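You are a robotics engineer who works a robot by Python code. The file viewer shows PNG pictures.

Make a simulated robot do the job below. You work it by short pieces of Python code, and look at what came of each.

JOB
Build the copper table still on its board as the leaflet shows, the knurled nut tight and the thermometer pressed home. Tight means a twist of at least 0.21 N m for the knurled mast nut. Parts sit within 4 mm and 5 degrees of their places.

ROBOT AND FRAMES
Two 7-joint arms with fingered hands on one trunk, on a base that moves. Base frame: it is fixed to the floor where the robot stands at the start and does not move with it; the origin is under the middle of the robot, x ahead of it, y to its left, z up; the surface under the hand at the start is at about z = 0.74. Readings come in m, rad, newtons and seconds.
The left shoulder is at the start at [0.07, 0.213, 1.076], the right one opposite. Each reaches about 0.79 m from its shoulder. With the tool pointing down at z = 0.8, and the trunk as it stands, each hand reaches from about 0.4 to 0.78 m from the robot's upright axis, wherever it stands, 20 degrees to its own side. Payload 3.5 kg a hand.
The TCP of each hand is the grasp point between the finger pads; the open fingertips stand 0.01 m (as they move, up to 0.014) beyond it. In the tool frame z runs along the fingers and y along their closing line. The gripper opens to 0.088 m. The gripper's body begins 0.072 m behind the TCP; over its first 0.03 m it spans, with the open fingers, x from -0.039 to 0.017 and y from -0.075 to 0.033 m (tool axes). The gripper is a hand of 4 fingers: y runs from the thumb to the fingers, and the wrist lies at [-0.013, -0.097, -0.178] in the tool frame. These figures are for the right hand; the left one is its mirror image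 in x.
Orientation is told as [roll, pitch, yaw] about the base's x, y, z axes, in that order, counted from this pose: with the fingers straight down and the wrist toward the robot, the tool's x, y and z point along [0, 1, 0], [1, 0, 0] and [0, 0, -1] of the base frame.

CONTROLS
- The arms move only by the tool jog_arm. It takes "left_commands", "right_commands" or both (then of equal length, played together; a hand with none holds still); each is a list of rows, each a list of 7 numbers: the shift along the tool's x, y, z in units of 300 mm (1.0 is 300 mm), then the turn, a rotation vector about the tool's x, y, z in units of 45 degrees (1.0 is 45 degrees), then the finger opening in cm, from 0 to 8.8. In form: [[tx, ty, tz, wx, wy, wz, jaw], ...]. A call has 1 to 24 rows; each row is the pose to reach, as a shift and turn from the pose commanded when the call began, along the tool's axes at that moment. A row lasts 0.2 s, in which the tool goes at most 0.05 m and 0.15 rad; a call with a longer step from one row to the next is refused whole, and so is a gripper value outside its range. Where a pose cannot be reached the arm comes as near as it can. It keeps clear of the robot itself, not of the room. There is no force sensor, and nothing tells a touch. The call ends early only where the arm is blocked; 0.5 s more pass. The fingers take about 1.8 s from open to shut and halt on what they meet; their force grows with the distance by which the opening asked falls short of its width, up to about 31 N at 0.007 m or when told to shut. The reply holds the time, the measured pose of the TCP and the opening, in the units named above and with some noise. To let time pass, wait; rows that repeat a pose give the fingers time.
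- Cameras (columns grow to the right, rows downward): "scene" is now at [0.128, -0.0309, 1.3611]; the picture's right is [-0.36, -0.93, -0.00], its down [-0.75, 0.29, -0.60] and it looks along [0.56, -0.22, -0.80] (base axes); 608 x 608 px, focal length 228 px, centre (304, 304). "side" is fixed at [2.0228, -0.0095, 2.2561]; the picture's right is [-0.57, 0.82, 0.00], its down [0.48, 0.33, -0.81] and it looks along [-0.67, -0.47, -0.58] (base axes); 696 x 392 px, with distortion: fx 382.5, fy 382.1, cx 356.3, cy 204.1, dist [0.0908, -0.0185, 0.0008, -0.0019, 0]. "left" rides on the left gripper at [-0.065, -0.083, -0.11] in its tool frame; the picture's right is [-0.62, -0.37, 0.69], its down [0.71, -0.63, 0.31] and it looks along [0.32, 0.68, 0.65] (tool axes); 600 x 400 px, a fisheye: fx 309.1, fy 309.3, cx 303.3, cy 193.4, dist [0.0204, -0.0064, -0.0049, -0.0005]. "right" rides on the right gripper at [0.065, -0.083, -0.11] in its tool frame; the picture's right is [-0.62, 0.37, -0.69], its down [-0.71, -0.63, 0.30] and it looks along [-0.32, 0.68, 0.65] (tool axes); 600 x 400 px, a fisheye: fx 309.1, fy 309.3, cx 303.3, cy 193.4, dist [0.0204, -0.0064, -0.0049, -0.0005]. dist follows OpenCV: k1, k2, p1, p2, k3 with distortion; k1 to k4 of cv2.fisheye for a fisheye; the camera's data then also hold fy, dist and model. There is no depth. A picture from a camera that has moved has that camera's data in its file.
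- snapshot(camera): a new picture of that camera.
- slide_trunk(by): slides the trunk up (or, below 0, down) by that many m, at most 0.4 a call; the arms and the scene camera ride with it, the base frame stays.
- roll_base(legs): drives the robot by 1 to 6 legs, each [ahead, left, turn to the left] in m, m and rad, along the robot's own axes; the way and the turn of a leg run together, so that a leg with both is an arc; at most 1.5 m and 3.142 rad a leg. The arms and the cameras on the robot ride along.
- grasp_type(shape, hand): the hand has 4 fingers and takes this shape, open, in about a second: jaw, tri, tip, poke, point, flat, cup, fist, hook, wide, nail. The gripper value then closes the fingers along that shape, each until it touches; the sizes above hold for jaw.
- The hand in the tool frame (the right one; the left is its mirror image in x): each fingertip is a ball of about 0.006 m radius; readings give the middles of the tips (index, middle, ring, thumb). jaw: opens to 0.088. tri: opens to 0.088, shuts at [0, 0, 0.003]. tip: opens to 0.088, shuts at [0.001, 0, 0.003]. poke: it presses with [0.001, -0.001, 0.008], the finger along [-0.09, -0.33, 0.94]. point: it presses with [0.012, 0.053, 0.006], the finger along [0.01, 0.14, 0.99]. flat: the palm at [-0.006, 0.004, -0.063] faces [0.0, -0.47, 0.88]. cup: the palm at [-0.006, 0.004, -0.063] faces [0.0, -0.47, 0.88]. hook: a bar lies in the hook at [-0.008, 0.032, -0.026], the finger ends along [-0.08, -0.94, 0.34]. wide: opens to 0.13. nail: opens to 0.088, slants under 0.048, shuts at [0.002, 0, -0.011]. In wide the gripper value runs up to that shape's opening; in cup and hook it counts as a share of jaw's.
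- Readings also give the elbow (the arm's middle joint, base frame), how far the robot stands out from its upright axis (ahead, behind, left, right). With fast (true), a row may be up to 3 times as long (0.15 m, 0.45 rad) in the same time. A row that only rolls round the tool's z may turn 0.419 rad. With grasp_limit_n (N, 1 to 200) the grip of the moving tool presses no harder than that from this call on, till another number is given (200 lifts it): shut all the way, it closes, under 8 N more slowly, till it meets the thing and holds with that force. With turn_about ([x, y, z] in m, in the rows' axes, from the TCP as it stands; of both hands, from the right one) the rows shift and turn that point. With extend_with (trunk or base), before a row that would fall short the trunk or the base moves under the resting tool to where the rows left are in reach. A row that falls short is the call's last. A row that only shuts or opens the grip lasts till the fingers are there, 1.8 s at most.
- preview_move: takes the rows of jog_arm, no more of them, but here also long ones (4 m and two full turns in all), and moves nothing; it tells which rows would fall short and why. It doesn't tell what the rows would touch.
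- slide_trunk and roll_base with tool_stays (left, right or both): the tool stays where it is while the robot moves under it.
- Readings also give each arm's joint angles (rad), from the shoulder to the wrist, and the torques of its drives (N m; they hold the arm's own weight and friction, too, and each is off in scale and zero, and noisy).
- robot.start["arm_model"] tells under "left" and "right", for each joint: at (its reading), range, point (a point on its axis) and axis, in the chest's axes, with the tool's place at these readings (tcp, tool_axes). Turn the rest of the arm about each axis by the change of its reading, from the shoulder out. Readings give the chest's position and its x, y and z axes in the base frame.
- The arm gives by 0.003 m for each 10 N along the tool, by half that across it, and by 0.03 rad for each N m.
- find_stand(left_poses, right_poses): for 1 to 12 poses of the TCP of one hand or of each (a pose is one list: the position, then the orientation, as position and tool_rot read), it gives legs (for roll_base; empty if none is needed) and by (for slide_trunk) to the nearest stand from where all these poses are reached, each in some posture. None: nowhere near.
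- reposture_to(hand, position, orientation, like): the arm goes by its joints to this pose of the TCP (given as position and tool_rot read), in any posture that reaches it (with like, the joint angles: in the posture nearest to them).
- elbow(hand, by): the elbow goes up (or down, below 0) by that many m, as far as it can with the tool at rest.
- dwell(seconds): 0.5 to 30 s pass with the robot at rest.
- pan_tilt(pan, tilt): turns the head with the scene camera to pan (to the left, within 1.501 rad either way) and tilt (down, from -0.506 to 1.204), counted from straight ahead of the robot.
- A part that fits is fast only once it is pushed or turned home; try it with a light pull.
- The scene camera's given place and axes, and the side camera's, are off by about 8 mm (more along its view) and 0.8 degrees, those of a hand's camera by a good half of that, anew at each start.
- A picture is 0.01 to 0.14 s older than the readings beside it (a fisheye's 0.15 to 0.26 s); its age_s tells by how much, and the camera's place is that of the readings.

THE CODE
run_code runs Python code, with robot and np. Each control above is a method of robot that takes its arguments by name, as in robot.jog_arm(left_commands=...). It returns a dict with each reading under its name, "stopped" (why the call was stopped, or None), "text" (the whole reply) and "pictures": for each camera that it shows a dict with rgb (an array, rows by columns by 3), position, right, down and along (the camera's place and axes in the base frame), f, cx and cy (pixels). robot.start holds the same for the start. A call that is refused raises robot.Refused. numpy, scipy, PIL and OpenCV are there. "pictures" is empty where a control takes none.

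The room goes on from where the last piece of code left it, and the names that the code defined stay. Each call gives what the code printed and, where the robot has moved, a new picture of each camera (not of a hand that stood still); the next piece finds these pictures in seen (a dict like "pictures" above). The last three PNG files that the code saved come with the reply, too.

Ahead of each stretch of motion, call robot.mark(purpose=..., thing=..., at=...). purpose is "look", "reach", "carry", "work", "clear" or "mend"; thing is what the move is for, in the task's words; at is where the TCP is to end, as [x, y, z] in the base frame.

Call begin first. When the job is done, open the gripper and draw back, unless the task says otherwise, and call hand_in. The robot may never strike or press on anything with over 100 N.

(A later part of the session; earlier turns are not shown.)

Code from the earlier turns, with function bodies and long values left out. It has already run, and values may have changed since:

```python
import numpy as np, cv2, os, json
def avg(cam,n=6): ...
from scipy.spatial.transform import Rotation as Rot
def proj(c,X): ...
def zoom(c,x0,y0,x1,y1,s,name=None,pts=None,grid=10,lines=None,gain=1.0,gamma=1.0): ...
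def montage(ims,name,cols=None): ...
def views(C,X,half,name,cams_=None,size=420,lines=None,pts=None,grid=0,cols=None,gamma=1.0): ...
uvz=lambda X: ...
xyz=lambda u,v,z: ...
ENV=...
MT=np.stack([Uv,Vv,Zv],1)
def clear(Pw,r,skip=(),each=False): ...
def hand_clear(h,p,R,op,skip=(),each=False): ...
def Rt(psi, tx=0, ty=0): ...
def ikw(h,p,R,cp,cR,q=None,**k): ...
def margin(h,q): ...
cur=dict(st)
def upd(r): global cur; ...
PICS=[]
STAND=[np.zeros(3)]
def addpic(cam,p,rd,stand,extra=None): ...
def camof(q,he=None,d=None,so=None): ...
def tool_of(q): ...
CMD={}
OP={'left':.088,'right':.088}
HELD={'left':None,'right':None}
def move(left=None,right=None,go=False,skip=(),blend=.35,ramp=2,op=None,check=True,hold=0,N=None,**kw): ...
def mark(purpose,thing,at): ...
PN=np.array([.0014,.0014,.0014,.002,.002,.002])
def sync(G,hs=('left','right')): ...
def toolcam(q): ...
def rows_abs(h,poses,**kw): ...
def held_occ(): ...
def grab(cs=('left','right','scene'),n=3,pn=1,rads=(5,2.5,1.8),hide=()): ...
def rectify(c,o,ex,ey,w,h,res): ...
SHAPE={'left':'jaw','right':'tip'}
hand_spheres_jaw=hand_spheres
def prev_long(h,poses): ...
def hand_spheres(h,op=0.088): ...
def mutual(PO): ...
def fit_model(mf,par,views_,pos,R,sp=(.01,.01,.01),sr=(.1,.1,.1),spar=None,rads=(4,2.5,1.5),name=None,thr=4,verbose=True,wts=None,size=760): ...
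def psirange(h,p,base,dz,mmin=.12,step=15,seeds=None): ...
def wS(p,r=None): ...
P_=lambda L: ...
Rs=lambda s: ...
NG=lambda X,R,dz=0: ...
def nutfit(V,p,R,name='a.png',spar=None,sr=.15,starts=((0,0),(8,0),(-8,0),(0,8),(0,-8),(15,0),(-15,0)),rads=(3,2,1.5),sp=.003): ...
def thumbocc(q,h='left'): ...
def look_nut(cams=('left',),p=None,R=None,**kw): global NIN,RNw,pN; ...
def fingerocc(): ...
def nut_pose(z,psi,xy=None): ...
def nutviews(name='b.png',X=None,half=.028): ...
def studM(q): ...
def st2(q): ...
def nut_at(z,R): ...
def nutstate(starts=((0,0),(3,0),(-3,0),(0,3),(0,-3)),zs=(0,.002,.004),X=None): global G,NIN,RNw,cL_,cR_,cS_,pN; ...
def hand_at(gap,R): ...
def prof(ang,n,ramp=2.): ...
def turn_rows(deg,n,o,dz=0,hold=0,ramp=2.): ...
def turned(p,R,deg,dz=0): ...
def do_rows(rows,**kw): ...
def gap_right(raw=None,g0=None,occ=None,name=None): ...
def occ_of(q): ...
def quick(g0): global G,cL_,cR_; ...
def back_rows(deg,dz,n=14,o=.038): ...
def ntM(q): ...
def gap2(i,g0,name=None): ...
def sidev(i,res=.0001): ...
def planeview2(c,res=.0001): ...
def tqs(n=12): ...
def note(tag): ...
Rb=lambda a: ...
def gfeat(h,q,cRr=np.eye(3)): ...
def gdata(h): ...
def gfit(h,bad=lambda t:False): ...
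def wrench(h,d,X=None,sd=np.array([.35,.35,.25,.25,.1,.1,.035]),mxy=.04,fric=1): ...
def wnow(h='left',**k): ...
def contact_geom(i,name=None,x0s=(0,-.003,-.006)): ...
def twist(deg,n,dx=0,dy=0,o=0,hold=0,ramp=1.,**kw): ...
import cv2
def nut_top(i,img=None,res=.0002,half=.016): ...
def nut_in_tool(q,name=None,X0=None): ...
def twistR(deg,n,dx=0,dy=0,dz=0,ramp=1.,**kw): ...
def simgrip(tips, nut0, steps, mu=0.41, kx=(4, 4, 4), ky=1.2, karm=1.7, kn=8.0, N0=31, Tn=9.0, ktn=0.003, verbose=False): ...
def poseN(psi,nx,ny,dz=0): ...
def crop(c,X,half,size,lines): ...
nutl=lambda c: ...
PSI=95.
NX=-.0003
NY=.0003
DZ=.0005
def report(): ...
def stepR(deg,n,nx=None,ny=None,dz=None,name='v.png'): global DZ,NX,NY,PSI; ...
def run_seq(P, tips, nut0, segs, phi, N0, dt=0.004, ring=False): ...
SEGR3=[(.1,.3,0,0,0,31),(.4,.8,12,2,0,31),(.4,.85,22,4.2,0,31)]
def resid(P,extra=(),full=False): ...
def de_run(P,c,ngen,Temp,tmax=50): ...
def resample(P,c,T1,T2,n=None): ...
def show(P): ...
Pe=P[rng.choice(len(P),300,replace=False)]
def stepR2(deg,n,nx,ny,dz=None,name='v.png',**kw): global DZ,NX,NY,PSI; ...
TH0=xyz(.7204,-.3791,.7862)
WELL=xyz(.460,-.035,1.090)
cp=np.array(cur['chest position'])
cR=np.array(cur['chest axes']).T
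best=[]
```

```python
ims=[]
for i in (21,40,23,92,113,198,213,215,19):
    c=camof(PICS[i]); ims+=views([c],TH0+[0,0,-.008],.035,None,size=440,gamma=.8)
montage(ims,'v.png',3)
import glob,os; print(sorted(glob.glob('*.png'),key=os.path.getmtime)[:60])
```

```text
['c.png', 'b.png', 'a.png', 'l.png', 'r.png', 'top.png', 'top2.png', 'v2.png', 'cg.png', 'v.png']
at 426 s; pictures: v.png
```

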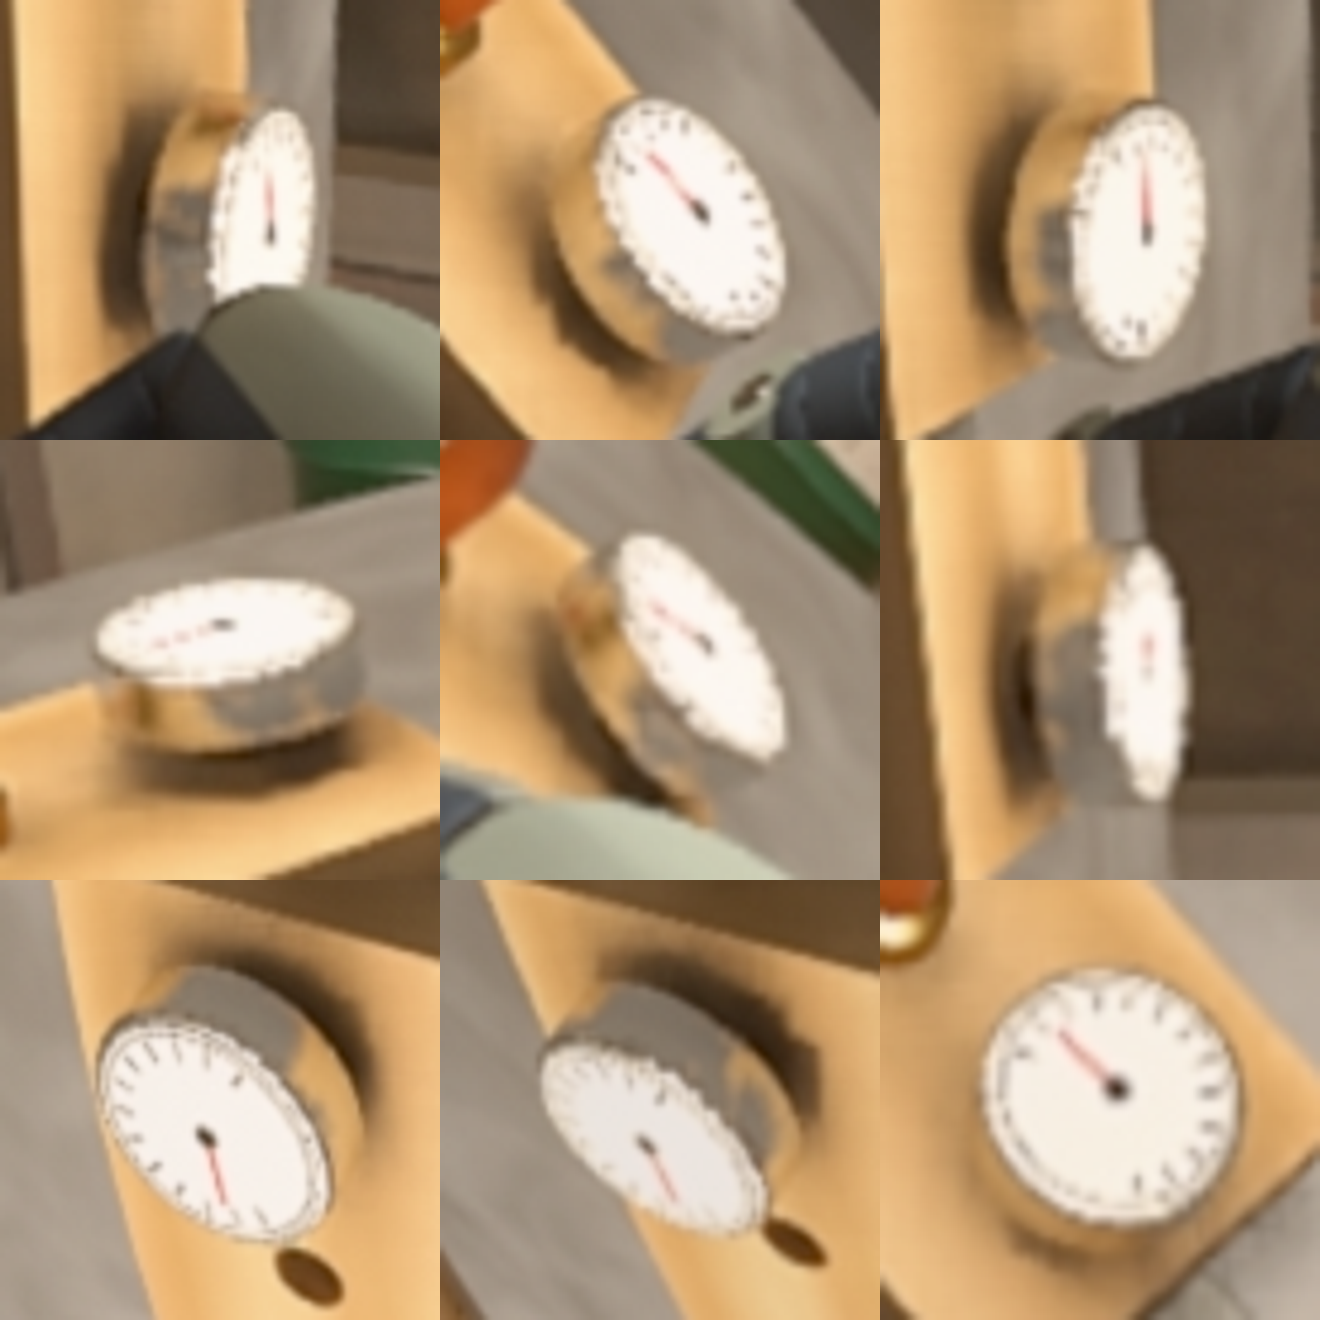

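```python
def dialM(q):
    r,h=q
    return [('tube',[(0,0,-h),(0,0,0)],r,1),('circ',(0,0,0),r),('circ',(0,0,-h),r),('occ',[(x,y,-h/2,h/2/.88*.95) for rr in(0.001,.005,.009,.0125) for t in np.linspace(0,2*np.pi,18,endpoint=False) for x,y in[(rr*np.cos(t),rr*np.sin(t))]])]
def occq(q):
    h=q['cam']; pt,Rtl=tool_of(q); S=hand_spheres_jaw(h,q['rd'][h+'_gripper_width']); return np.c_[pt+S[:,:3]@Rtl.T,S[:,3]]
V=[(camof(PICS[i]),occq(PICS[i])) for i in(40,92,113,213,215,19)]
for h0 in(.010,.012,.014):
    pD,RD,qD=fit_model(dialM,[.0182,h0],V,TH0,MT,sp=(.002,.002,.002),sr=(.02,.02,.001),spar=[.001,.002],rads=(3,2,1.5),name='v.png'); print(uvz(pD),qD,np.degrees(Rot.from_matrix(RD@MT.T).as_rotvec()@MT))
Lc=camof(PICS[[i for i in range(len(PICS)) if PICS[i]['cam']=='left'][-1]])
cand=[]
LEAF=ENV['leaf']; print(LEAF)
```

```text
fit n [107, 87, 78, 130, 108, 96] good 380 med 0.34 px sd mm [0.1 0.  0. ] deg [0.2 0.2 0.1]
[ 0.72054196 -0.37955057  0.78589894] [0.01854055 0.00723651] [-7.19611555e-01  1.04548455e+00 -1.29545913e-05]
  fit n [156, 126, 121, 159, 137, 111] good 539 med 0.28 px sd mm [0.1 0.  0. ] deg [0.1 0.1 0.1]
[ 0.7188883  -0.37984737  0.78536305] [0.01947453 0.01168012] [-7.94951777e-02 -1.85279033e+00  4.84980146e-06]
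  fit n [157, 129, 122, 160, 139, 113] good 546 med 0.28 px sd mm [0.1 0.  0. ] deg [0.1 0.1 0.1]
[ 0.71888388 -0.37985317  0.78536906] [0.01947727 0.011686  ] [-7.51646700e-02 -1.82611734e+00 -1.64876867e-05]
[('leaf',), ('box', array([0.62 , 0.058, 0.744]), array([0.815, 0.48 , 0.748])), ('box', array([0.7  , 0.12 , 0.744]), array([0.8 , 0.42, 0.9 ]))]
at 426 s; pictures: v.png
```

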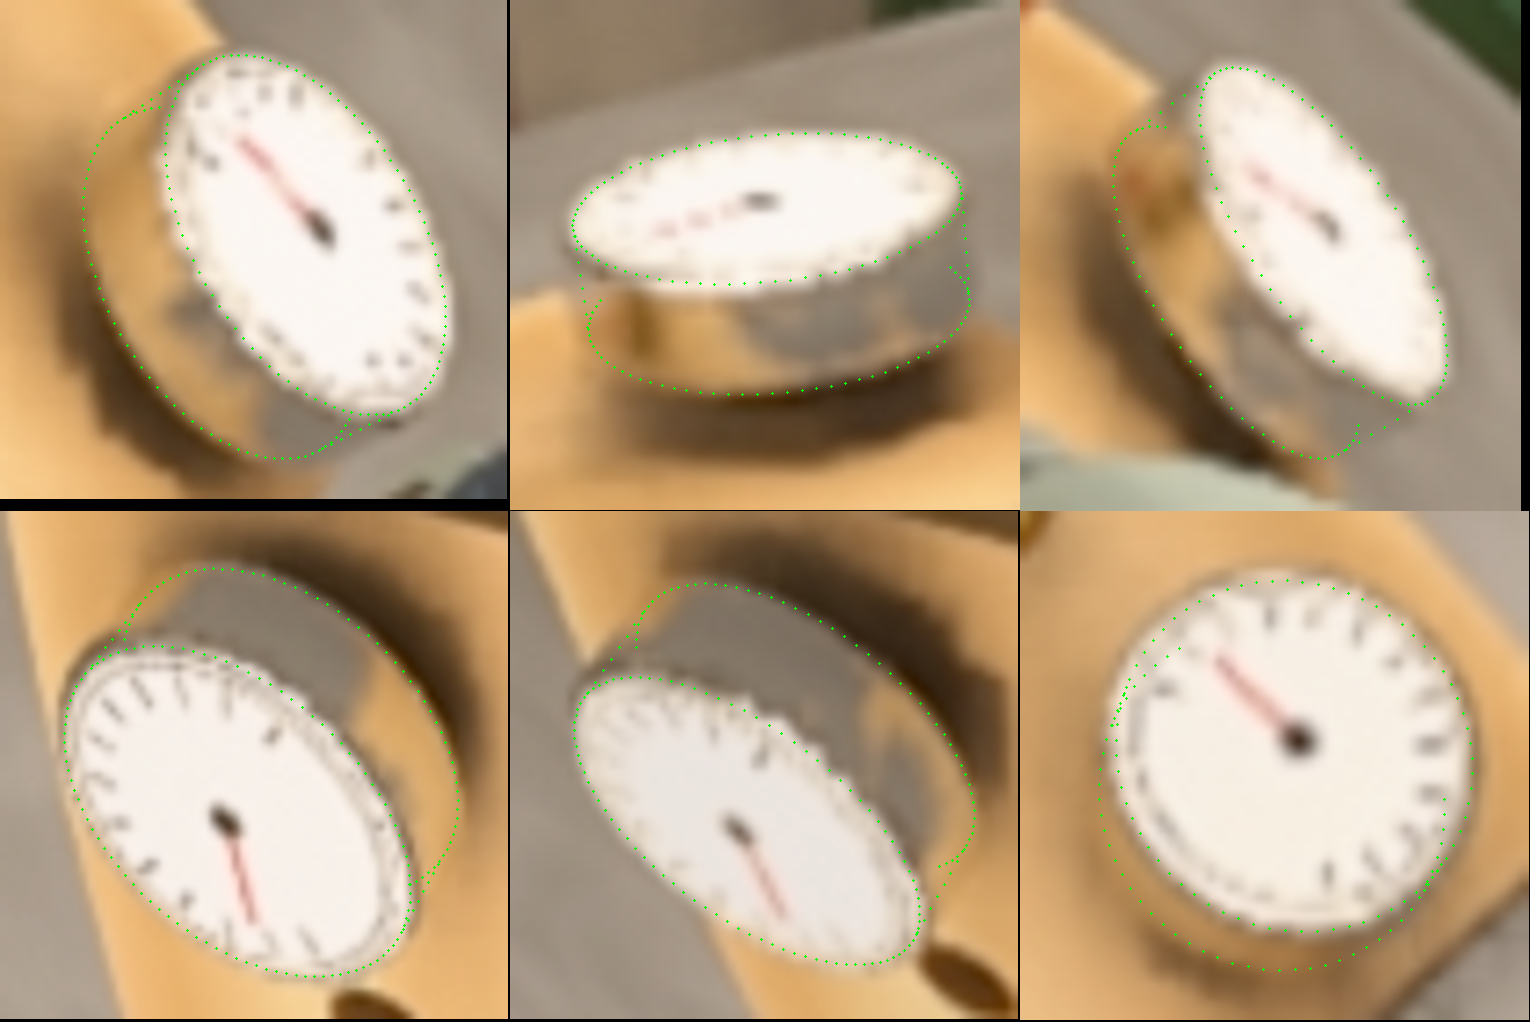

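```python
TH0=xyz(.7195,-.3795,.7858); RTH=Rt(32)
ENV['nut']=[('cyl',np.array([.508,-.1368]),.0135,1.066,1.078)]
pA,RA=poseN(PSI,-.002,.001,.001)
PRE=TH0+[0,0,.042]
WR=[(pA,RA,.034,.3),(pA+[0,0,.036],RA,.04,.5),(xyz(.585,-.225,1.085),Rt(38),.05),(xyz(.69,-.35,.92),RTH,.06),(PRE,RTH,.07,.7)]
PO=move(right=WR,skip=('mast','nut')); print(mutual(PO))
for p,R,o in PO['right']: print(np.round(uvz(p),3),round(o,3),hand_clear('right',p,R,o,skip=('mast',)))
```

```text
right 18 rows; hand (0.006, 'pipe', 0) arm (0.16, 'pipe', 2) held (9.0,) ikerr 0.0000 margin 0.50 [ 1.47  0.19  0.88  0.61  0.32 -0.38 -1.23]
preview: every row is in reach
[0.138 0.137 0.135 0.132 0.131 0.138 0.171 0.21  0.248 0.272 0.292 0.302
 0.302 0.302 0.302 0.302 0.302 0.302]
[ 0.504 -0.141  1.076] 0.002 (np.float64(-0.01062148775761917), 'nut')
[ 0.504 -0.14   1.076] 0.008 (np.float64(-0.010533619101754649), 'nut')
[ 0.505 -0.139  1.077] 0.018 (np.float64(-0.006780087272957881), 'nut')
[ 0.505 -0.137  1.077] 0.029 (np.float64(-0.00034207617386931843), 'nut')
[ 0.505 -0.137  1.089] 0.036 (np.float64(0.006959288510135112), 'nut')
[ 0.509 -0.141  1.108] 0.04 (np.float64(0.02313670229925828), 'nut')
[ 0.536 -0.17   1.102] 0.044 (np.float64(0.033671831726398864), 'nut')
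[ 0.566 -0.204  1.091] 0.048 (np.float64(0.07152796052760507), 'nut')
[ 0.593 -0.235  1.071] 0.051 (np.float64(0.10415245146249907), 'pipe')
[ 0.615 -0.26   1.038] 0.053 (np.float64(0.09665222678041403), 'pipe')
[ 0.636 -0.286  1.005] 0.055 (np.float64(0.09304138808764392), 'pipe')
[ 0.657 -0.311  0.972] 0.057 (np.float64(0.10293458792459963), 'pipe')
[ 0.678 -0.336  0.938] 0.059 (np.float64(0.12503594924707667), 'coil')
[ 0.694 -0.354  0.906] 0.062 (np.float64(0.10990963449045467), 'thermo')
[ 0.704 -0.364  0.876] 0.065 (np.float64(0.08051043740026681), 'thermo')
[ 0.713 -0.373  0.85 ] 0.068 (np.float64(0.05529048065290188), 'thermo')
[ 0.718 -0.378  0.833] 0.069 (np.float64(0.041255130659584645), 'thermo')
[ 0.719 -0.38   0.828] 0.07 (np.float64(0.0367604274278772), 'thermo')
at 426 s; pictures: scene, side
```

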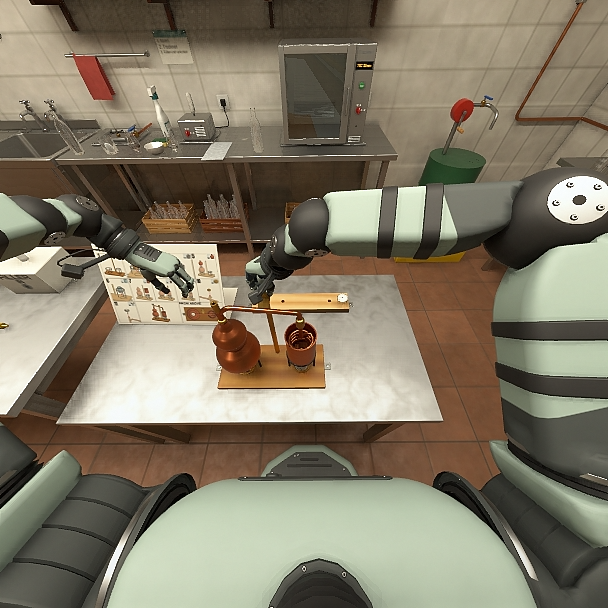

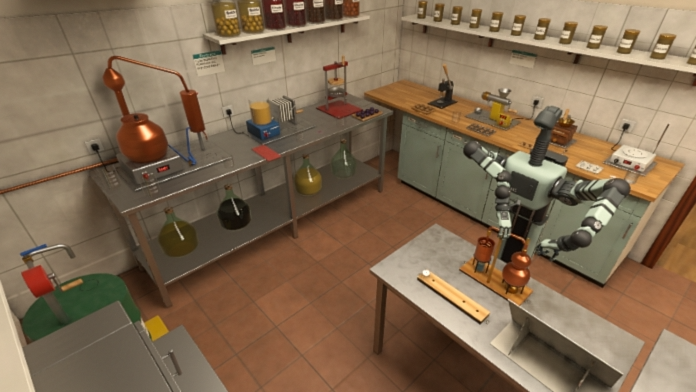

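```python
p0,Ra=CMD['right']
mark('clear','knurled nut',pA+[0,0,.036])
r=rows_abs('right',[((p0+pA)/2,RA,.036),(pA,RA,.037),(pA+[0,0,.002],RA,.038),(pA+[0,0,.016],RA,.04),(pA+[0,0,.034],RA,.042)]); wnow('right')
mark('reach','thermometer',TH0+[0,0,-.003])
WR=[(xyz(.585,-.225,1.085),Rt(38),.052),(xyz(.69,-.35,.92),RTH,.066),(PRE,RTH,.08,.7)]
r=move(right=WR,skip=('mast',),go=True)
r=upd(robot.grasp_type(shape='tri',hand='right')); SHAPE['right']='tri'; OP['right']=.088; print(r['right_fingertips'],r['t'],r['chest position'])
G=grab(hide=('thermo',)); sync(G)
```

```text
right at [ 0.5053 -0.1365  1.1108] read-cmd [-0.4 -0.3 -0.6] [ 3. -2. -1.] w 0.0394 tq [13.34, 2.81, 5.28, -3.56, -0.57, 0.32, 0.04] t 427.7
  wrench F [0.  0.7 1.2] M [ 0.004 -0.001 -0.03 ] [13.34, 2.81, 5.28, -3.56, -0.57, 0.32, 0.04] [[0.0063, 0.0269, 0.003], [-0.0091, 0.0282, 0.0042], [-0.0008, -0.0267, 0.0031]]
right 13 rows; hand (0.024, 'nut', 0) arm (0.174, 'pipe', 5) held (9.0,) ikerr 0.0000 margin 0.52 [ 1.47  0.19  0.89  0.62  0.34 -0.36 -1.24]
right at [ 0.7195 -0.3795  0.8278] read-cmd mm [-1.7  0.2 -0.4] mrad [0. 5. 5.] w 0.0809 t 430.7
NOTE ["right joints allow a turn about the tool's z of: [0.873, -0.175]"]
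[[0.0069, 0.0479, 0.0031], [-0.0081, 0.0501, 0.0032], [-0.022, -0.0058, -0.0431], [-0.0001, -0.0498, 0.001]] 431.6 [-0.0162, -0.2434, 1.1876]
[(127, 0.09), (54, 0.06), (169, 0.13)]
{'left': [-0.1, 0.4, -0.7, -0.1, 1.0, 0.5], 'right': [0.2, -0.9, 0.2, 0.2, -0.2, 0.0], 'scene': [-0.1, -0.3, 0.3, -0.2, -0.1, 0.3]}
sync left [ 0.4  0.  -0.4] [-3.  1. -0.]
sync right [-0.9  1.  -0.1] [-1.  2.  4.]
at 434 s; pictures: scene, right, side
```

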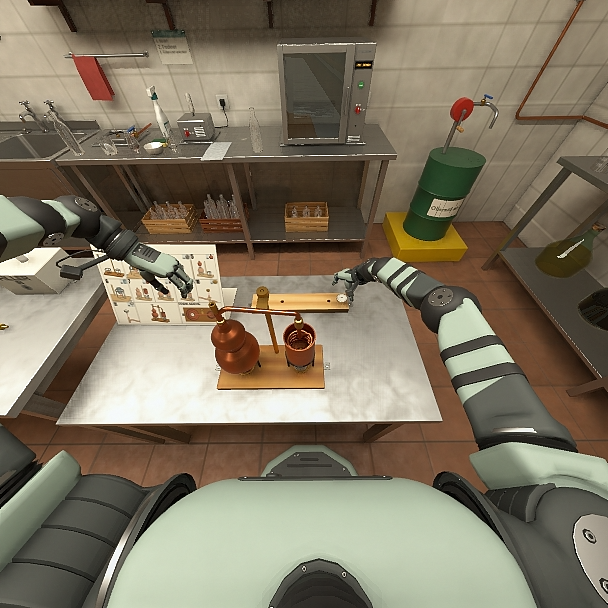

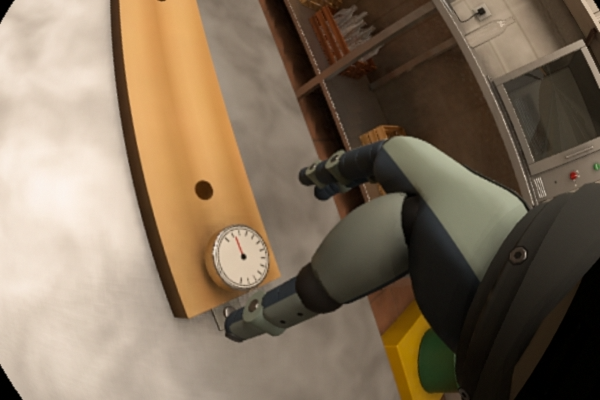

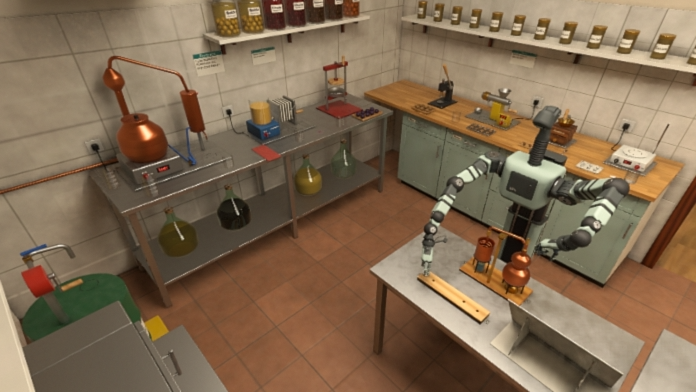

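```python
q=G['right']; cR_=camof(q); pt,Rtl=tool_of(q); S=hand_spheres('right',.088); oc=np.c_[pt+S[:,:3]@Rtl.T,S[:,3]]
pD,RD,qD=fit_model(dialM,[.0197,.012],[(cR_,oc)]+V,TH0,MT,sp=(.002,.002,.002),sr=(.02,.02,.001),spar=[.0005,.0005],rads=(3,2,1.5),wts=[2]+[.6]*6); print(uvz(pD),qD,np.degrees(Rot.from_matrix(RD@MT.T).as_rotvec()@MT))
p2,R2_,q2=fit_model(dialM,qD,[(cR_,oc)],pD,MT,sp=(.002,.002,.0005),sr=(.01,.01,.001),rads=(2,1.5),name='v.png'); print(uvz(p2))
im=rectify(cR_,p2+xyz(.025,.025,0),xyz(0,-1,0),xyz(-1,0,0),.05,.05,.00007); im.save('v2.png')
def needle(c,p,R,r=(.004,.011)):
    a=np.radians(np.arange(0,360,1.)); rr=np.linspace(*r,15); X=p+(rr[:,None,None]*np.stack([np.cos(a),np.sin(a),0*a],1)[None])@R.T; uv=proj(c,X.reshape(-1,3)).astype(np.float32).reshape(15,360,2)
    I=cv2.remap(c['rgb'].astype(np.float32),uv[...,0],uv[...,1],cv2.INTER_CUBIC); s=(I[...,0]-I[...,1]).mean(0); k=s.argmax(); w=np.maximum(s[(k+np.arange(-12,13))%360]-np.median(s),0); return k+(w*np.arange(-12,13)).sum()/w.sum()
print('needle deg from +u',needle(cR_,p2,MT))
```

```text
fit n [189, 159, 130, 124, 162, 142, 110] good 748 med 0.23 px sd mm [0.  0.  0.1] deg [0.2 0.2 0.1]
[ 0.7188773  -0.37992323  0.78542082] [0.01955652 0.01185334] [-4.29574528e-01 -1.51355958e+00  4.59102381e-05]
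  fit n [185] good 116 med 0.35 px sd mm [0.2 0.1 0.3] deg [0.4 0.3 0.1]
[ 0.71845624 -0.37992901  0.78596749]
needle deg from +u 86.40525892654722
at 434 s; pictures: v.png, v2.png
```

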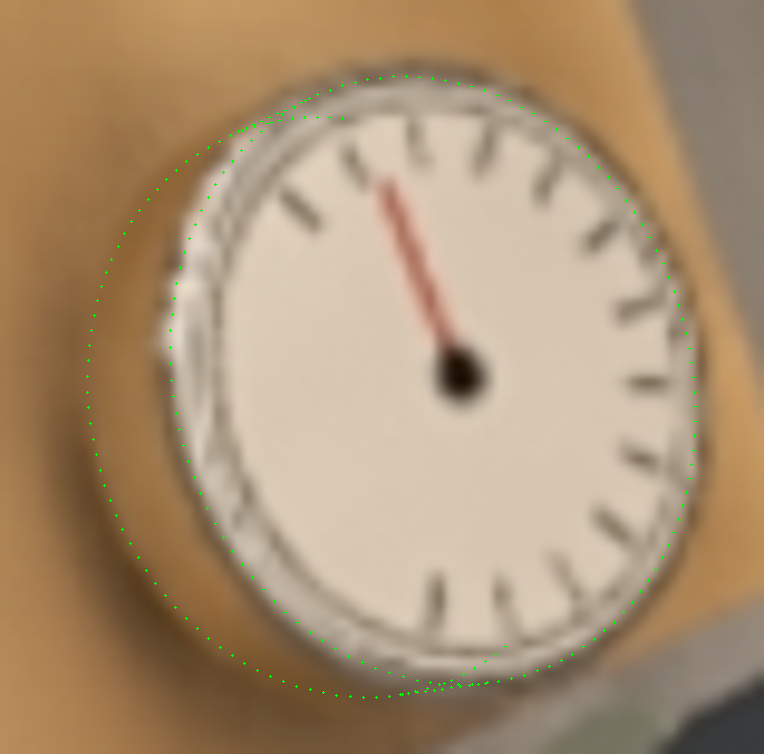

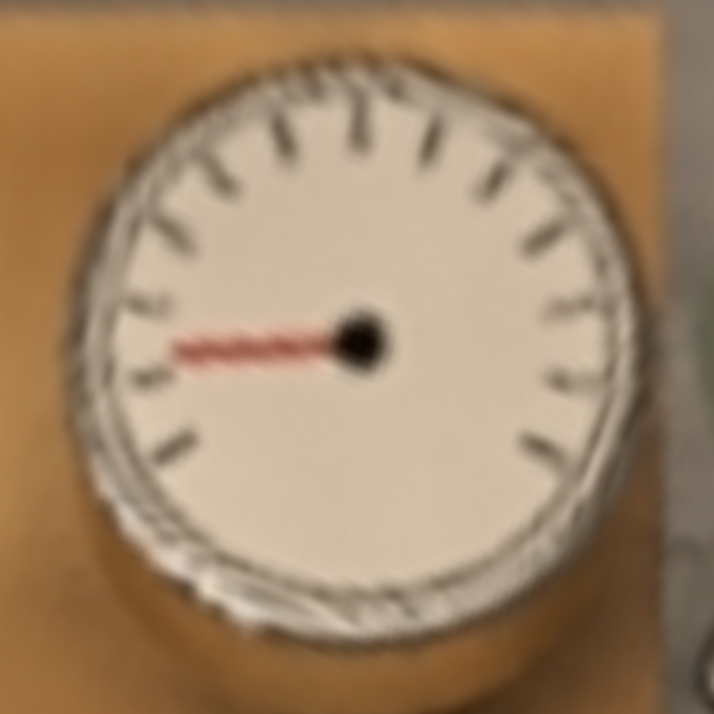

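```python
TH0=xyz(.7191,-.3799,.7858); PG=TH0+[0,0,-.0035]-RTH@np.array([0,.0005,0])
WR=[(PG+[0,0,.018],RTH,.06,.6),(PG,RTH,.054,.35)]
move(right=WR,skip=('thermo',))
mark('reach','thermometer',PG)
r=move(right=WR,skip=('thermo',),go=True,hold=2); wnow('right'); print(r['chest position'],r['right_joint angles'])
G=grab(('right',),hide=('thermo',))
def dial_in_tool(q,p0=None,R0_=None,name=None,sp=(.003,.003,.002),sr=(.03,.03,.001)):
    c=toolcam(q); T=np.array(q['rd']['right_fingertips']); S=hand_spheres('right',q['rd']['right_gripper_width']); occ=np.r_[S[33:41],[np.r_[T[3],.0068]]]; best=None
    for d in([0,0,0],[.0015,0,0],[-.0015,0,0],[0,.0015,0],[0,-.0015,0]):
        o=fit_model(dialM,[.0198,.012],[(c,occ)],p0+d,R0_,sp=sp,sr=sr,rads=(3,2,1.5),verbose=False)
        if best is None or fit_model.score>best[0]: best=(fit_model.score,o)
    p,R,_=best[1]
    if name: fit_model(dialM,[.0198,.012],[(c,occ)],p,R,sp=sp,sr=sr,rads=(1.5,),name=name,verbose=False)
    print('score',best[0],'dial top in tool',np.round(p*1000,1),'axis',np.round(np.degrees(-R[:2,2]),1),'needle',round(needle(c,p,R),1),'tips',np.round(T[[0,1,3]]*1000,1).tolist()); return p,R
pt,Rtl=tool_of(G['right']); print('prior',np.round(Rtl.T@(TH0-pt)*1000,1)); DT=dial_in_tool(G['right'],Rtl.T@(TH0-pt),Rtl.T@MT,'v.png',sp=(.002,.002,.001),sr=(.01,.01,.001))
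```

```text
right 6 rows; hand (0.008, 'rack', 5) arm (0.163, 'cooler', 5) held (9.0,) ikerr 0.0000 margin 0.26 [ 1.3   0.06  0.74  0.29  0.18 -0.5  -1.13]
preview: every row is in reach
right 8 rows; hand (0.008, 'rack', 5) arm (0.163, 'cooler', 5) held (9.0,) ikerr 0.0000 margin 0.26 [ 1.3   0.06  0.73  0.3   0.17 -0.5  -1.11]
right at [ 0.7187 -0.3802  0.7823] read-cmd mm [ 2.4  0.9 -0.1] mrad [ 9. -4. -6.] w 0.0529 t 438.1
NOTE ["right joints allow a turn about the tool's z of: [0.0, 0.0]"]
  wrench F [-0.1 -0.4 -0.3] M [-0.004  0.006  0.002] [19.16, 0.4, 1.4, -3.63, -0.77, 0.17, 0.07] [[0.0067, 0.0332, 0.0028], [-0.0072, 0.0332, 0.0028], [-0.0001, -0.0341, 0.0014]]
[-0.0162, -0.2432, 1.1876] [1.264, 0.028, 0.716, 0.208, 0.155, -0.543, -1.093]
[(40, 0.06)]
{'right': [0.0, -0.5, 1.0, 0.5, -0.0, -0.8]}
prior [ 0.7 -2.1 -4.7]
score 93 dial top in tool [ 0.6 -2.4 -5.7] axis [-1.1  0.8] needle 90.1 tips [[6.7, 33.2, 2.8], [-7.2, 33.2, 2.8], [-0.1, -34.1, 1.4]]
at 438 s; pictures: scene, right, side, v.png
```

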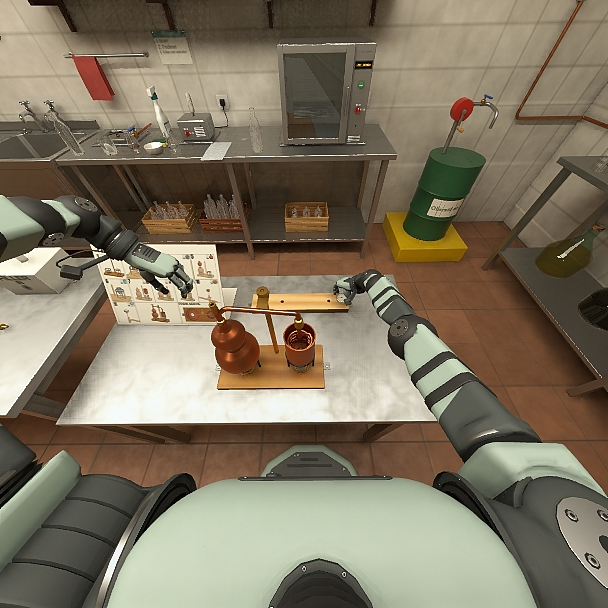

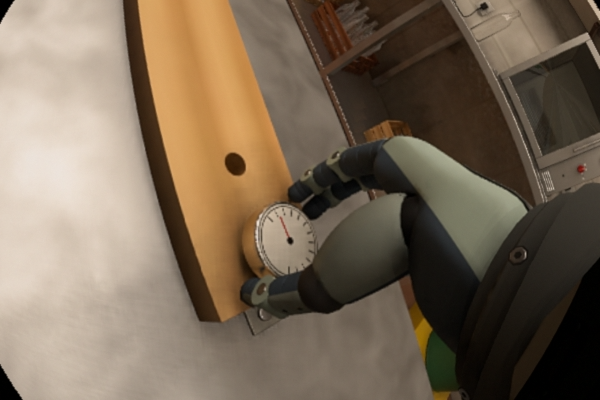

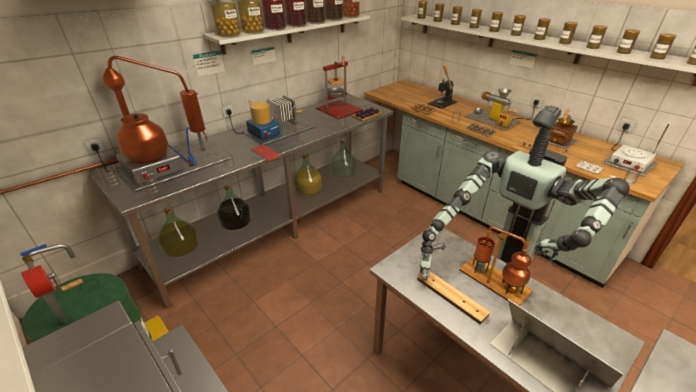

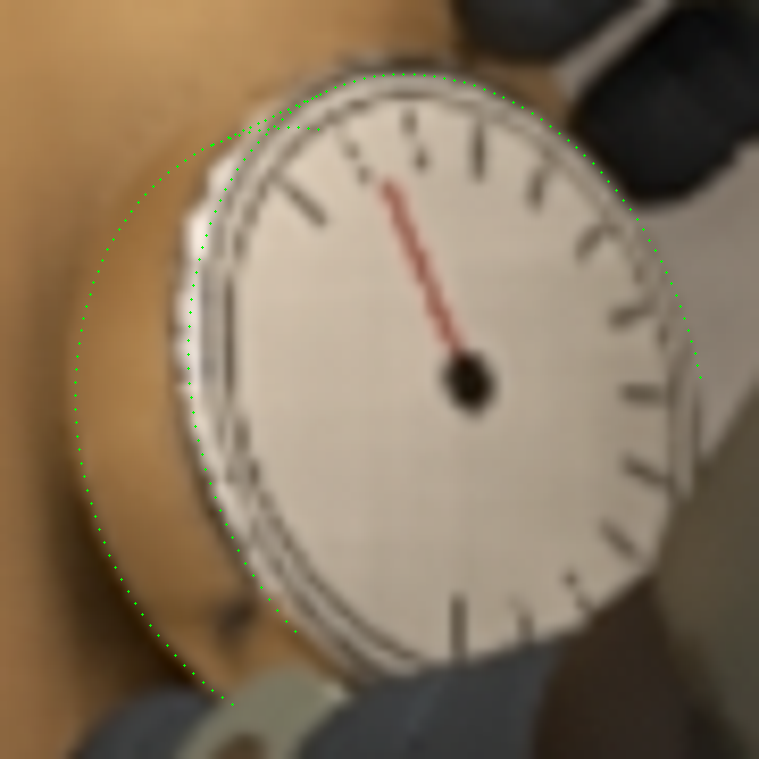

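```python
p0,Ra=CMD['right']; PG=p0+Ra@np.array([.0007,-.0026,-.001])
mark('reach','thermometer',PG)
r=rows_abs('right',[(PG,Ra,.047),(PG,Ra,.044),(PG,Ra,0)],grasp_limit_n=14); wnow('right')
G=grab(('right',),hide=('thermo',)); pt,Rtl=tool_of(G['right']); print('prior',np.round(Rtl.T@(TH0-pt)*1000,1)); DT=dial_in_tool(G['right'],Rtl.T@(TH0-pt),Rtl.T@MT,'v.png',sp=(.002,.002,.001),sr=(.02,.02,.001))
```

```text
right at [ 0.7161 -0.3809  0.7833] read-cmd [ 1.7 -0.2 -1.7] [ 9. -4. -6.] w 0.0362 tq [18.84, -0.07, 2.13, -3.79, -0.85, 0.15, 0.08] t 439.7
  wrench F [-0.2  0.3  0.5] M [-0.003  0.007  0.005] [18.84, -0.07, 2.13, -3.79, -0.85, 0.15, 0.08] [[0.0082, 0.0238, 0.0021], [-0.0084, 0.0231, 0.003], [-0.0004, -0.0248, 0.0027]]
[(42, 0.1)]
{'right': [0.1, -0.5, -0.1, 0.8, 0.5, -0.5]}
prior [ 0.1  1.  -4.2]
score 95 dial top in tool [ 0.7  1.1 -4.5] axis [-1.9 -0.8] needle 86.8 tips [[8.2, 23.8, 2.1], [-8.4, 23.1, 3.0], [-0.4, -24.8, 2.7]]
at 440 s; pictures: scene, right, side, v.png
```

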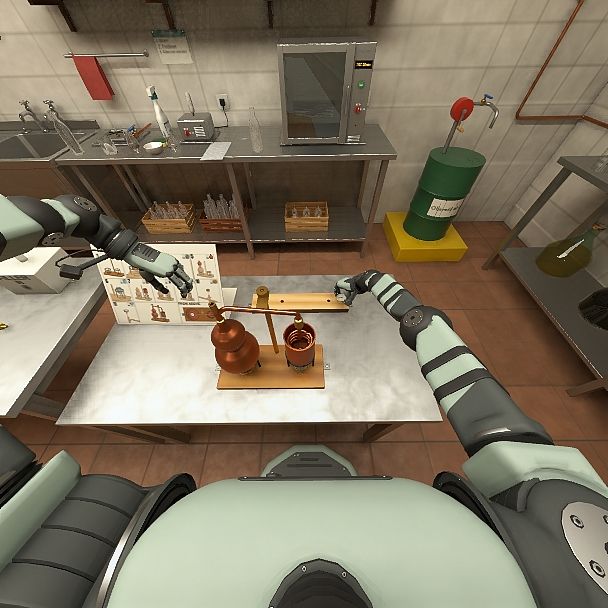

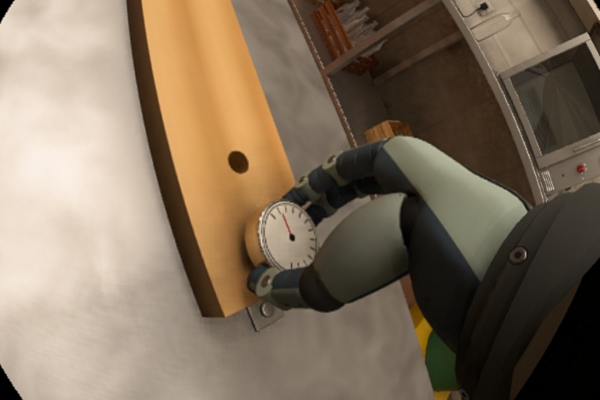

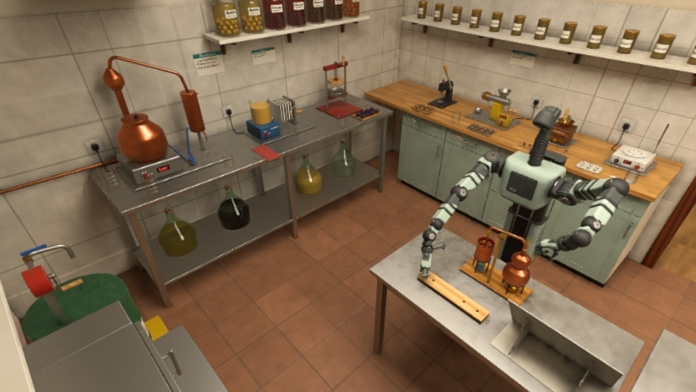

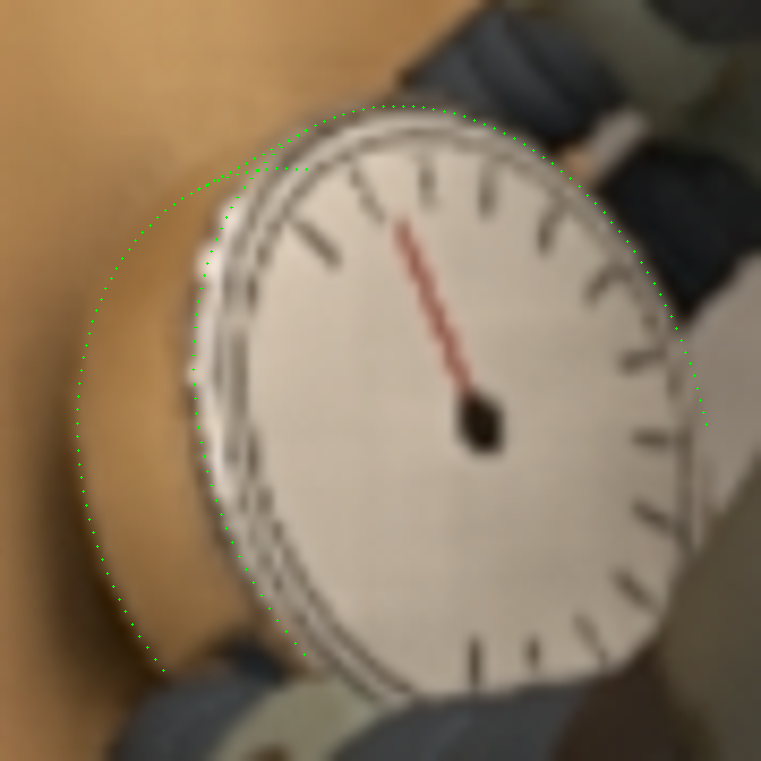

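```python
def wellM(q):
    r,rb,L=q
    return [('tube',[(0,0,-L),(0,0,0)],r,1),('circ',(0,0,0),r),('circ',(0,0,0),rb),('occ',[(0,0,-z,r*.9) for z in np.arange(r*.9+.001,L+.01,.003)])]
WELL=xyz(.460,-.035,1.090); cand=[]
for i in range(255,len(PICS)):
    q=PICS[i]
    if q['cam'] in('left','right') and len(q.get('obs',[]) or [])>0:
        c=camof(q); d=WELL-c['position']; u,v=proj(c,WELL)[0]
        if d@c['along']>0 and 15<u<585 and 15<v<385: cand.append((i,q['cam'],q['rd']['t'],round(np.linalg.norm(d),3),np.round(np.abs(q['d']/PN).max(),1)))
print(cand)
GL=grab(('left',)); iL=len(PICS)-1
use=[i for i,cm,t,d,m in cand if t>385 and m<2.5 and d<.24][-9:]+[iL]; print(use)
VW=[(camof(PICS[i]),occq(PICS[i])) for i in use]
pW,RW,qW=fit_model(wellM,[.0073,.0042,.018],VW,WELL,MT,sp=(.002,.002,.002),sr=(.03,.03,.001),spar=[.0005,.001,0],rads=(3,2,1.5),name='v.png'); print(uvz(pW),qW,np.degrees(Rot.from_matrix(RW@MT.T).as_rotvec()@MT))
```

```text
[(255, 'left', 330.1, np.float64(0.227), np.float64(0.9)), (256, 'right', 330.1, np.float64(0.333), np.float64(1.6)), (258, 'left', 334.5, np.float64(0.183), np.float64(1.4)), (259, 'right', 334.5, np.float64(0.333), np.float64(1.8)), (261, 'left', 340.4, np.float64(0.233), np.float64(1.2)), (262, 'right', 340.4, np.float64(0.333), np.float64(1.7)), (264, 'left', 344.3, np.float64(0.188), np.float64(5.0)), (265, 'right', 344.3, np.float64(0.332), np.float64(1.3)), (267, 'left', 352.3, np.float64(0.188), np.float64(1.4)), (268, 'right', 352.3, np.float64(0.333), np.float64(1.5)), (269, 'left', 360.8, np.float64(0.188), np.float64(2.0)), (270, 'right', 360.8, np.float64(0.333), np.float64(2.0)), (271, 'left', 368.6, np.float64(0.186), np.float64(1.9)), (272, 'right', 368.6, np.float64(0.332), np.float64(1.7)), (274, 'left', 376.5, np.float64(0.186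), np.float64(1.5)), (275, 'right', 376.5, np.float64(0.333), np.float64(1.8)), (277, 'right', 382.6, np.float64(0.33), np.float64(1.5)), (278, 'left', 384.3, np.float64(0.096), np.float64(1.7)), (279, 'right', 384.3, np.float64(0.335), np.float64(1.2)), (280, 'left', 385.9, np.float64(0.122), np.float64(2.4)), (281, 'right', 385.9, np.float64(0.335), np.float64(2.7)), (282, 'left', 387.5, np.float64(0.174), np.float64(2.6)), (283, 'right', 387.5, np.float64(0.336), np.float64(2.3)), (284, 'left', 389.0, np.float64(0.218), np.float64(1.7)), (285, 'right', 389.0, np.float64(0.335), np.float64(1.9)), (286, 'left', 391.1, np.float64(0.217), np.float64(1.1)), (287, 'right', 391.1, np.float64(0.333), np.float64(2.3)), (289, 'left', 395.0, np.float64(0.103), np.float64(2.0)), (290, 'right', 395.0, np.float64(0.332), np.float64(1.3)), (292, 'left', 398.6, np.float64(0.12), np.float64(2.0)), (293, 'right', 398.6, np.float64(0.333), np.float64(1.7)), (294, 'left', 401.1, np.float64(0.142), np.float64(1.6)), (295, 'right', 401.1, np.float64(0.332), np.float64(1.9)), (296, 'left', 402.1, np.float64(0.168), np.float64(4.8)), (297, 'right', 402.1, np.float64(0.329), np.float64(2.4)), (298, 'left', 407.2, np.float64(0.214), np.float64(1.4)), (299, 'right', 407.2, np.float64(0.331), np.float64(1.6)), (301, 'left', 414.8, np.float64(0.215), np.float64(1.3)), (302, 'right', 414.8, np.float64(0.224), np.float64(1.1)), (304, 'right', 416.4, np.float64(0.226), np.float64(1.5)), (305, 'right', 417.5, np.float64(0.209), np.float64(3.3)), (306, 'right', 418.8, np.float64(0.181), np.float64(3.7)), (307, 'left', 421.8, np.float64(0.214), np.float64(0.6)), (308, 'right', 421.8, np.float64(0.221), np.float64(7.6)), (310, 'left', 421.8, np.float64(0.214), np.float64(0.7)), (311, 'right', 421.8, np.float64(0.221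), np.float64(7.6)), (316, 'left', 431.6, np.float64(0.214), np.float64(1.0))]
[(127, 0.09)]
{'left': [-0.1, 0.6, -0.8, -0.1, 1.0, 0.4]}
[292, 294, 298, 301, 302, 304, 307, 310, 316, 321]
  fit n [159, 112, 91, 89, 88, 82, 92, 91, 89, 91] good 680 med 0.31 px sd mm [0. 0. 0.] deg [0.2 0.2 0.1]
[ 0.46119452 -0.035021    1.09003434] [0.00748982 0.00471599 0.018     ] [ 4.92823142e-01  5.74078924e-01 -1.15312099e-05]
at 440 s; pictures: none, as the robot has not moved
```

```python
WELL=xyz(.4610,-.0350,1.0900)
HELD['right']=np.array([[.014*np.cos(t),.014*np.sin(t),.0015,.007] for t in np.linspace(0,6.28,12)]+[[0,0,z,.005] for z in np.arange(.01,.04,.005)])
ENV_th=ENV.pop('thermo')
p0,Ra=CMD['right']; pl=p0+xyz(.0028,.0003,0); RW_=Rt(32)
PW=WELL+[0,0,.056]-RW_@np.array([.0003,.0005,0])
WR=[(p0+xyz(.0015,0,.008),Ra,0,.2),(pl+[0,0,.05],Ra,0,.4),(xyz(.68,-.335,.96),RW_,0,.85),(xyz(.575,-.19,1.135),RW_,0,.85),(xyz(.485,-.065,1.165),RW_,0,.7),(PW,RW_,0,.35)]
PO=move(right=WR,skip=('rack',),op=.04); print(mutual(PO),len(PO['right']))
for p,R,o in PO['right']: S=HELD['right']; print(np.round(uvz(p),3),clear(p+S[:,:3]@R.T,S[:,3],()))
print(prev_long('right',[(w[0],w[1]) for w in WR]+[(WELL+[0,0,.012],RW_)]))
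```

```text
right 23 rows; hand (0.036, 'table', 0) arm (0.171, 'cooler', 0) held (0.005, 'table', 0) ikerr 0.0000 margin 0.10 [ 2.42 -0.3   1.33  1.34  0.97 -0.29 -0.28]
preview: every row is in reach
[0.302 0.302 0.302 0.302 0.302 0.302 0.302 0.302 0.302 0.29  0.27  0.253
 0.237 0.211 0.184 0.156 0.13  0.105 0.085 0.072 0.061 0.055 0.053] 23
[ 0.716 -0.381  0.785] (np.float64(-0.015206601011434558), 'rack')
[ 0.717 -0.381  0.791] (np.float64(-0.014450029306675712), 'rack')
[ 0.718 -0.381  0.805] (np.float64(0.00027184781255063396), 'rack')
[ 0.718 -0.381  0.824] (np.float64(0.019269955036709367), 'rack')
[ 0.713 -0.374  0.852] (np.float64(0.04698709718699191), 'rack')
[ 0.702 -0.361  0.888] (np.float64(0.08292031617792783), 'rack')
[ 0.691 -0.348  0.924] (np.float64(0.11902749831632975), 'rack')
[ 0.679 -0.333  0.959] (np.float64(0.15399433320765094), 'rack')
[ 0.663 -0.312  0.988] (np.float64(0.16304973874024536), 'cooler')
[ 0.646 -0.289  1.016] (np.float64(0.1487118295389211), 'cooler')
[ 0.63  -0.265  1.044] (np.float64(0.1391814240805368), 'pipe')
[ 0.613 -0.242  1.072] (np.float64(0.11055629050234679), 'pipe')
[ 0.596 -0.219  1.1  ] (np.float64(0.08874366857390334), 'nut')
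[ 0.579 -0.196  1.127] (np.float64(0.07380722206999332), 'nut')
[ 0.561 -0.171  1.14 ] (np.float64(0.051032936668570464), 'nut')
[ 0.542 -0.144  1.146] (np.float64(0.034317558366954326), 'nut')
[ 0.523 -0.118  1.152] (np.float64(0.035661691868041585), 'nut')
[ 0.504 -0.092  1.159] (np.float64(0.050392373219163705), 'nut')
[ 0.487 -0.068  1.163] (np.float64(0.04956299773501001), 'pipe')
[ 0.476 -0.054  1.158] (np.float64(0.03480453426292042), 'pipe')
[ 0.468 -0.044  1.151] (np.float64(0.023180516513916564), 'pipe')
[ 0.462 -0.038  1.147] (np.float64(0.017484165847734424), 'pipe')
[ 0.461 -0.036  1.146] (np.float64(0.015958039642551613), 'pipe')
every row is in reach
at 440 s; pictures: scene, side
```

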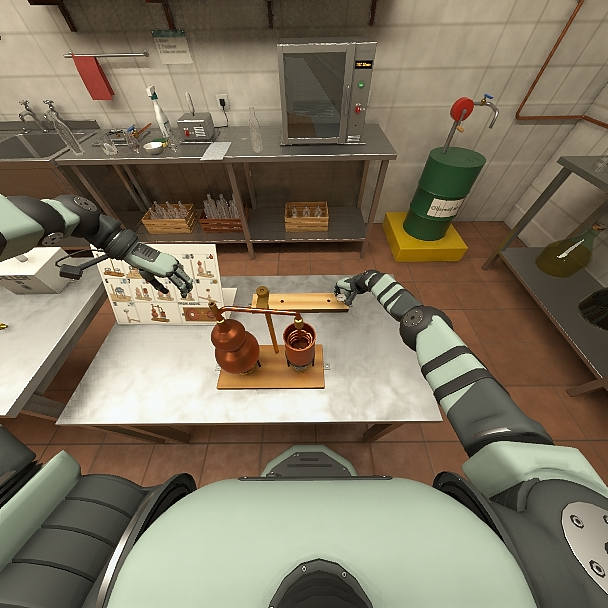

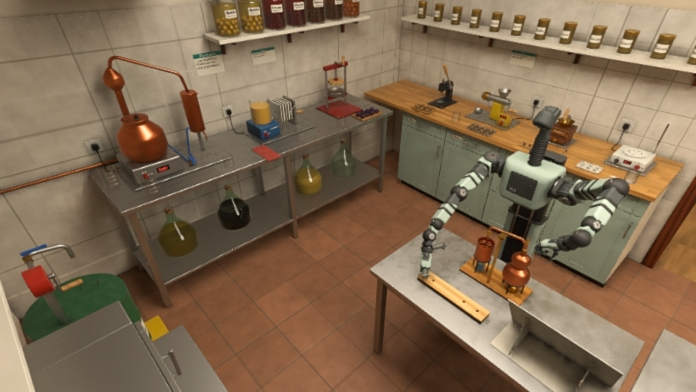

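```python
mark('carry','thermometer',WELL+[0,0,.017])
r=move(right=[(p0+xyz(.0015,0,.008),Ra,0,.2),(pl+[0,0,.062],Ra,0,.45)],skip=('rack',),op=.04,go=True); wnow('right')
G=grab(('right','scene')); pt,Rtl=tool_of(G['right']); DT=dial_in_tool(G['right'],DT[0],DT[1],None,sp=(.002,.002,.002),sr=(.06,.06,.001))
montage(views([camof(G['right']),camof(G['scene'])],pt+[0,0,-.02],.05,None,size=640,gamma=.75),'v.png')
```

```text
right 6 rows; hand (0.036, 'table', 0) arm (0.171, 'cooler', 0) held (0.005, 'table', 0) ikerr 0.0000 margin 0.36 [ 1.55  0.2   0.77  0.72  0.27 -0.36 -1.11]
right at [ 0.7189 -0.3806  0.8453] read-cmd mm [ 2.2  0.2 -2.3] mrad [ 9. -4. -6.] w 0.0341 t 441.4
NOTE ["right joints allow a turn about the tool's z of: [1.047, -0.175]"]
  wrench F [ 0.4 -0.5 -0.4] M [ 0.004 -0.007  0.023] [19.78, -0.51, 3.44, -3.3, -0.79, 0.1, 0.09] [[0.0072, 0.0233, 0.0033], [-0.0084, 0.0231, 0.003], [-0.0004, -0.0248, 0.0027]]
[(69, 0.08), (184, 0.1)]
{'right': [0.3, -0.2, 0.5, 0.5, -0.5, -0.0], 'scene': [-0.0, -0.3, 0.2, -0.3, -0.1, 0.3]}
score 97 dial top in tool [ 0.2  2.  -3.2] axis [-1.3  0.1] needle 86.7 tips [[7.2, 23.3, 3.3], [-8.4, 23.1, 3.0], [-0.4, -24.8, 2.7]]
at 441 s; pictures: scene, right, side, v.png
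```

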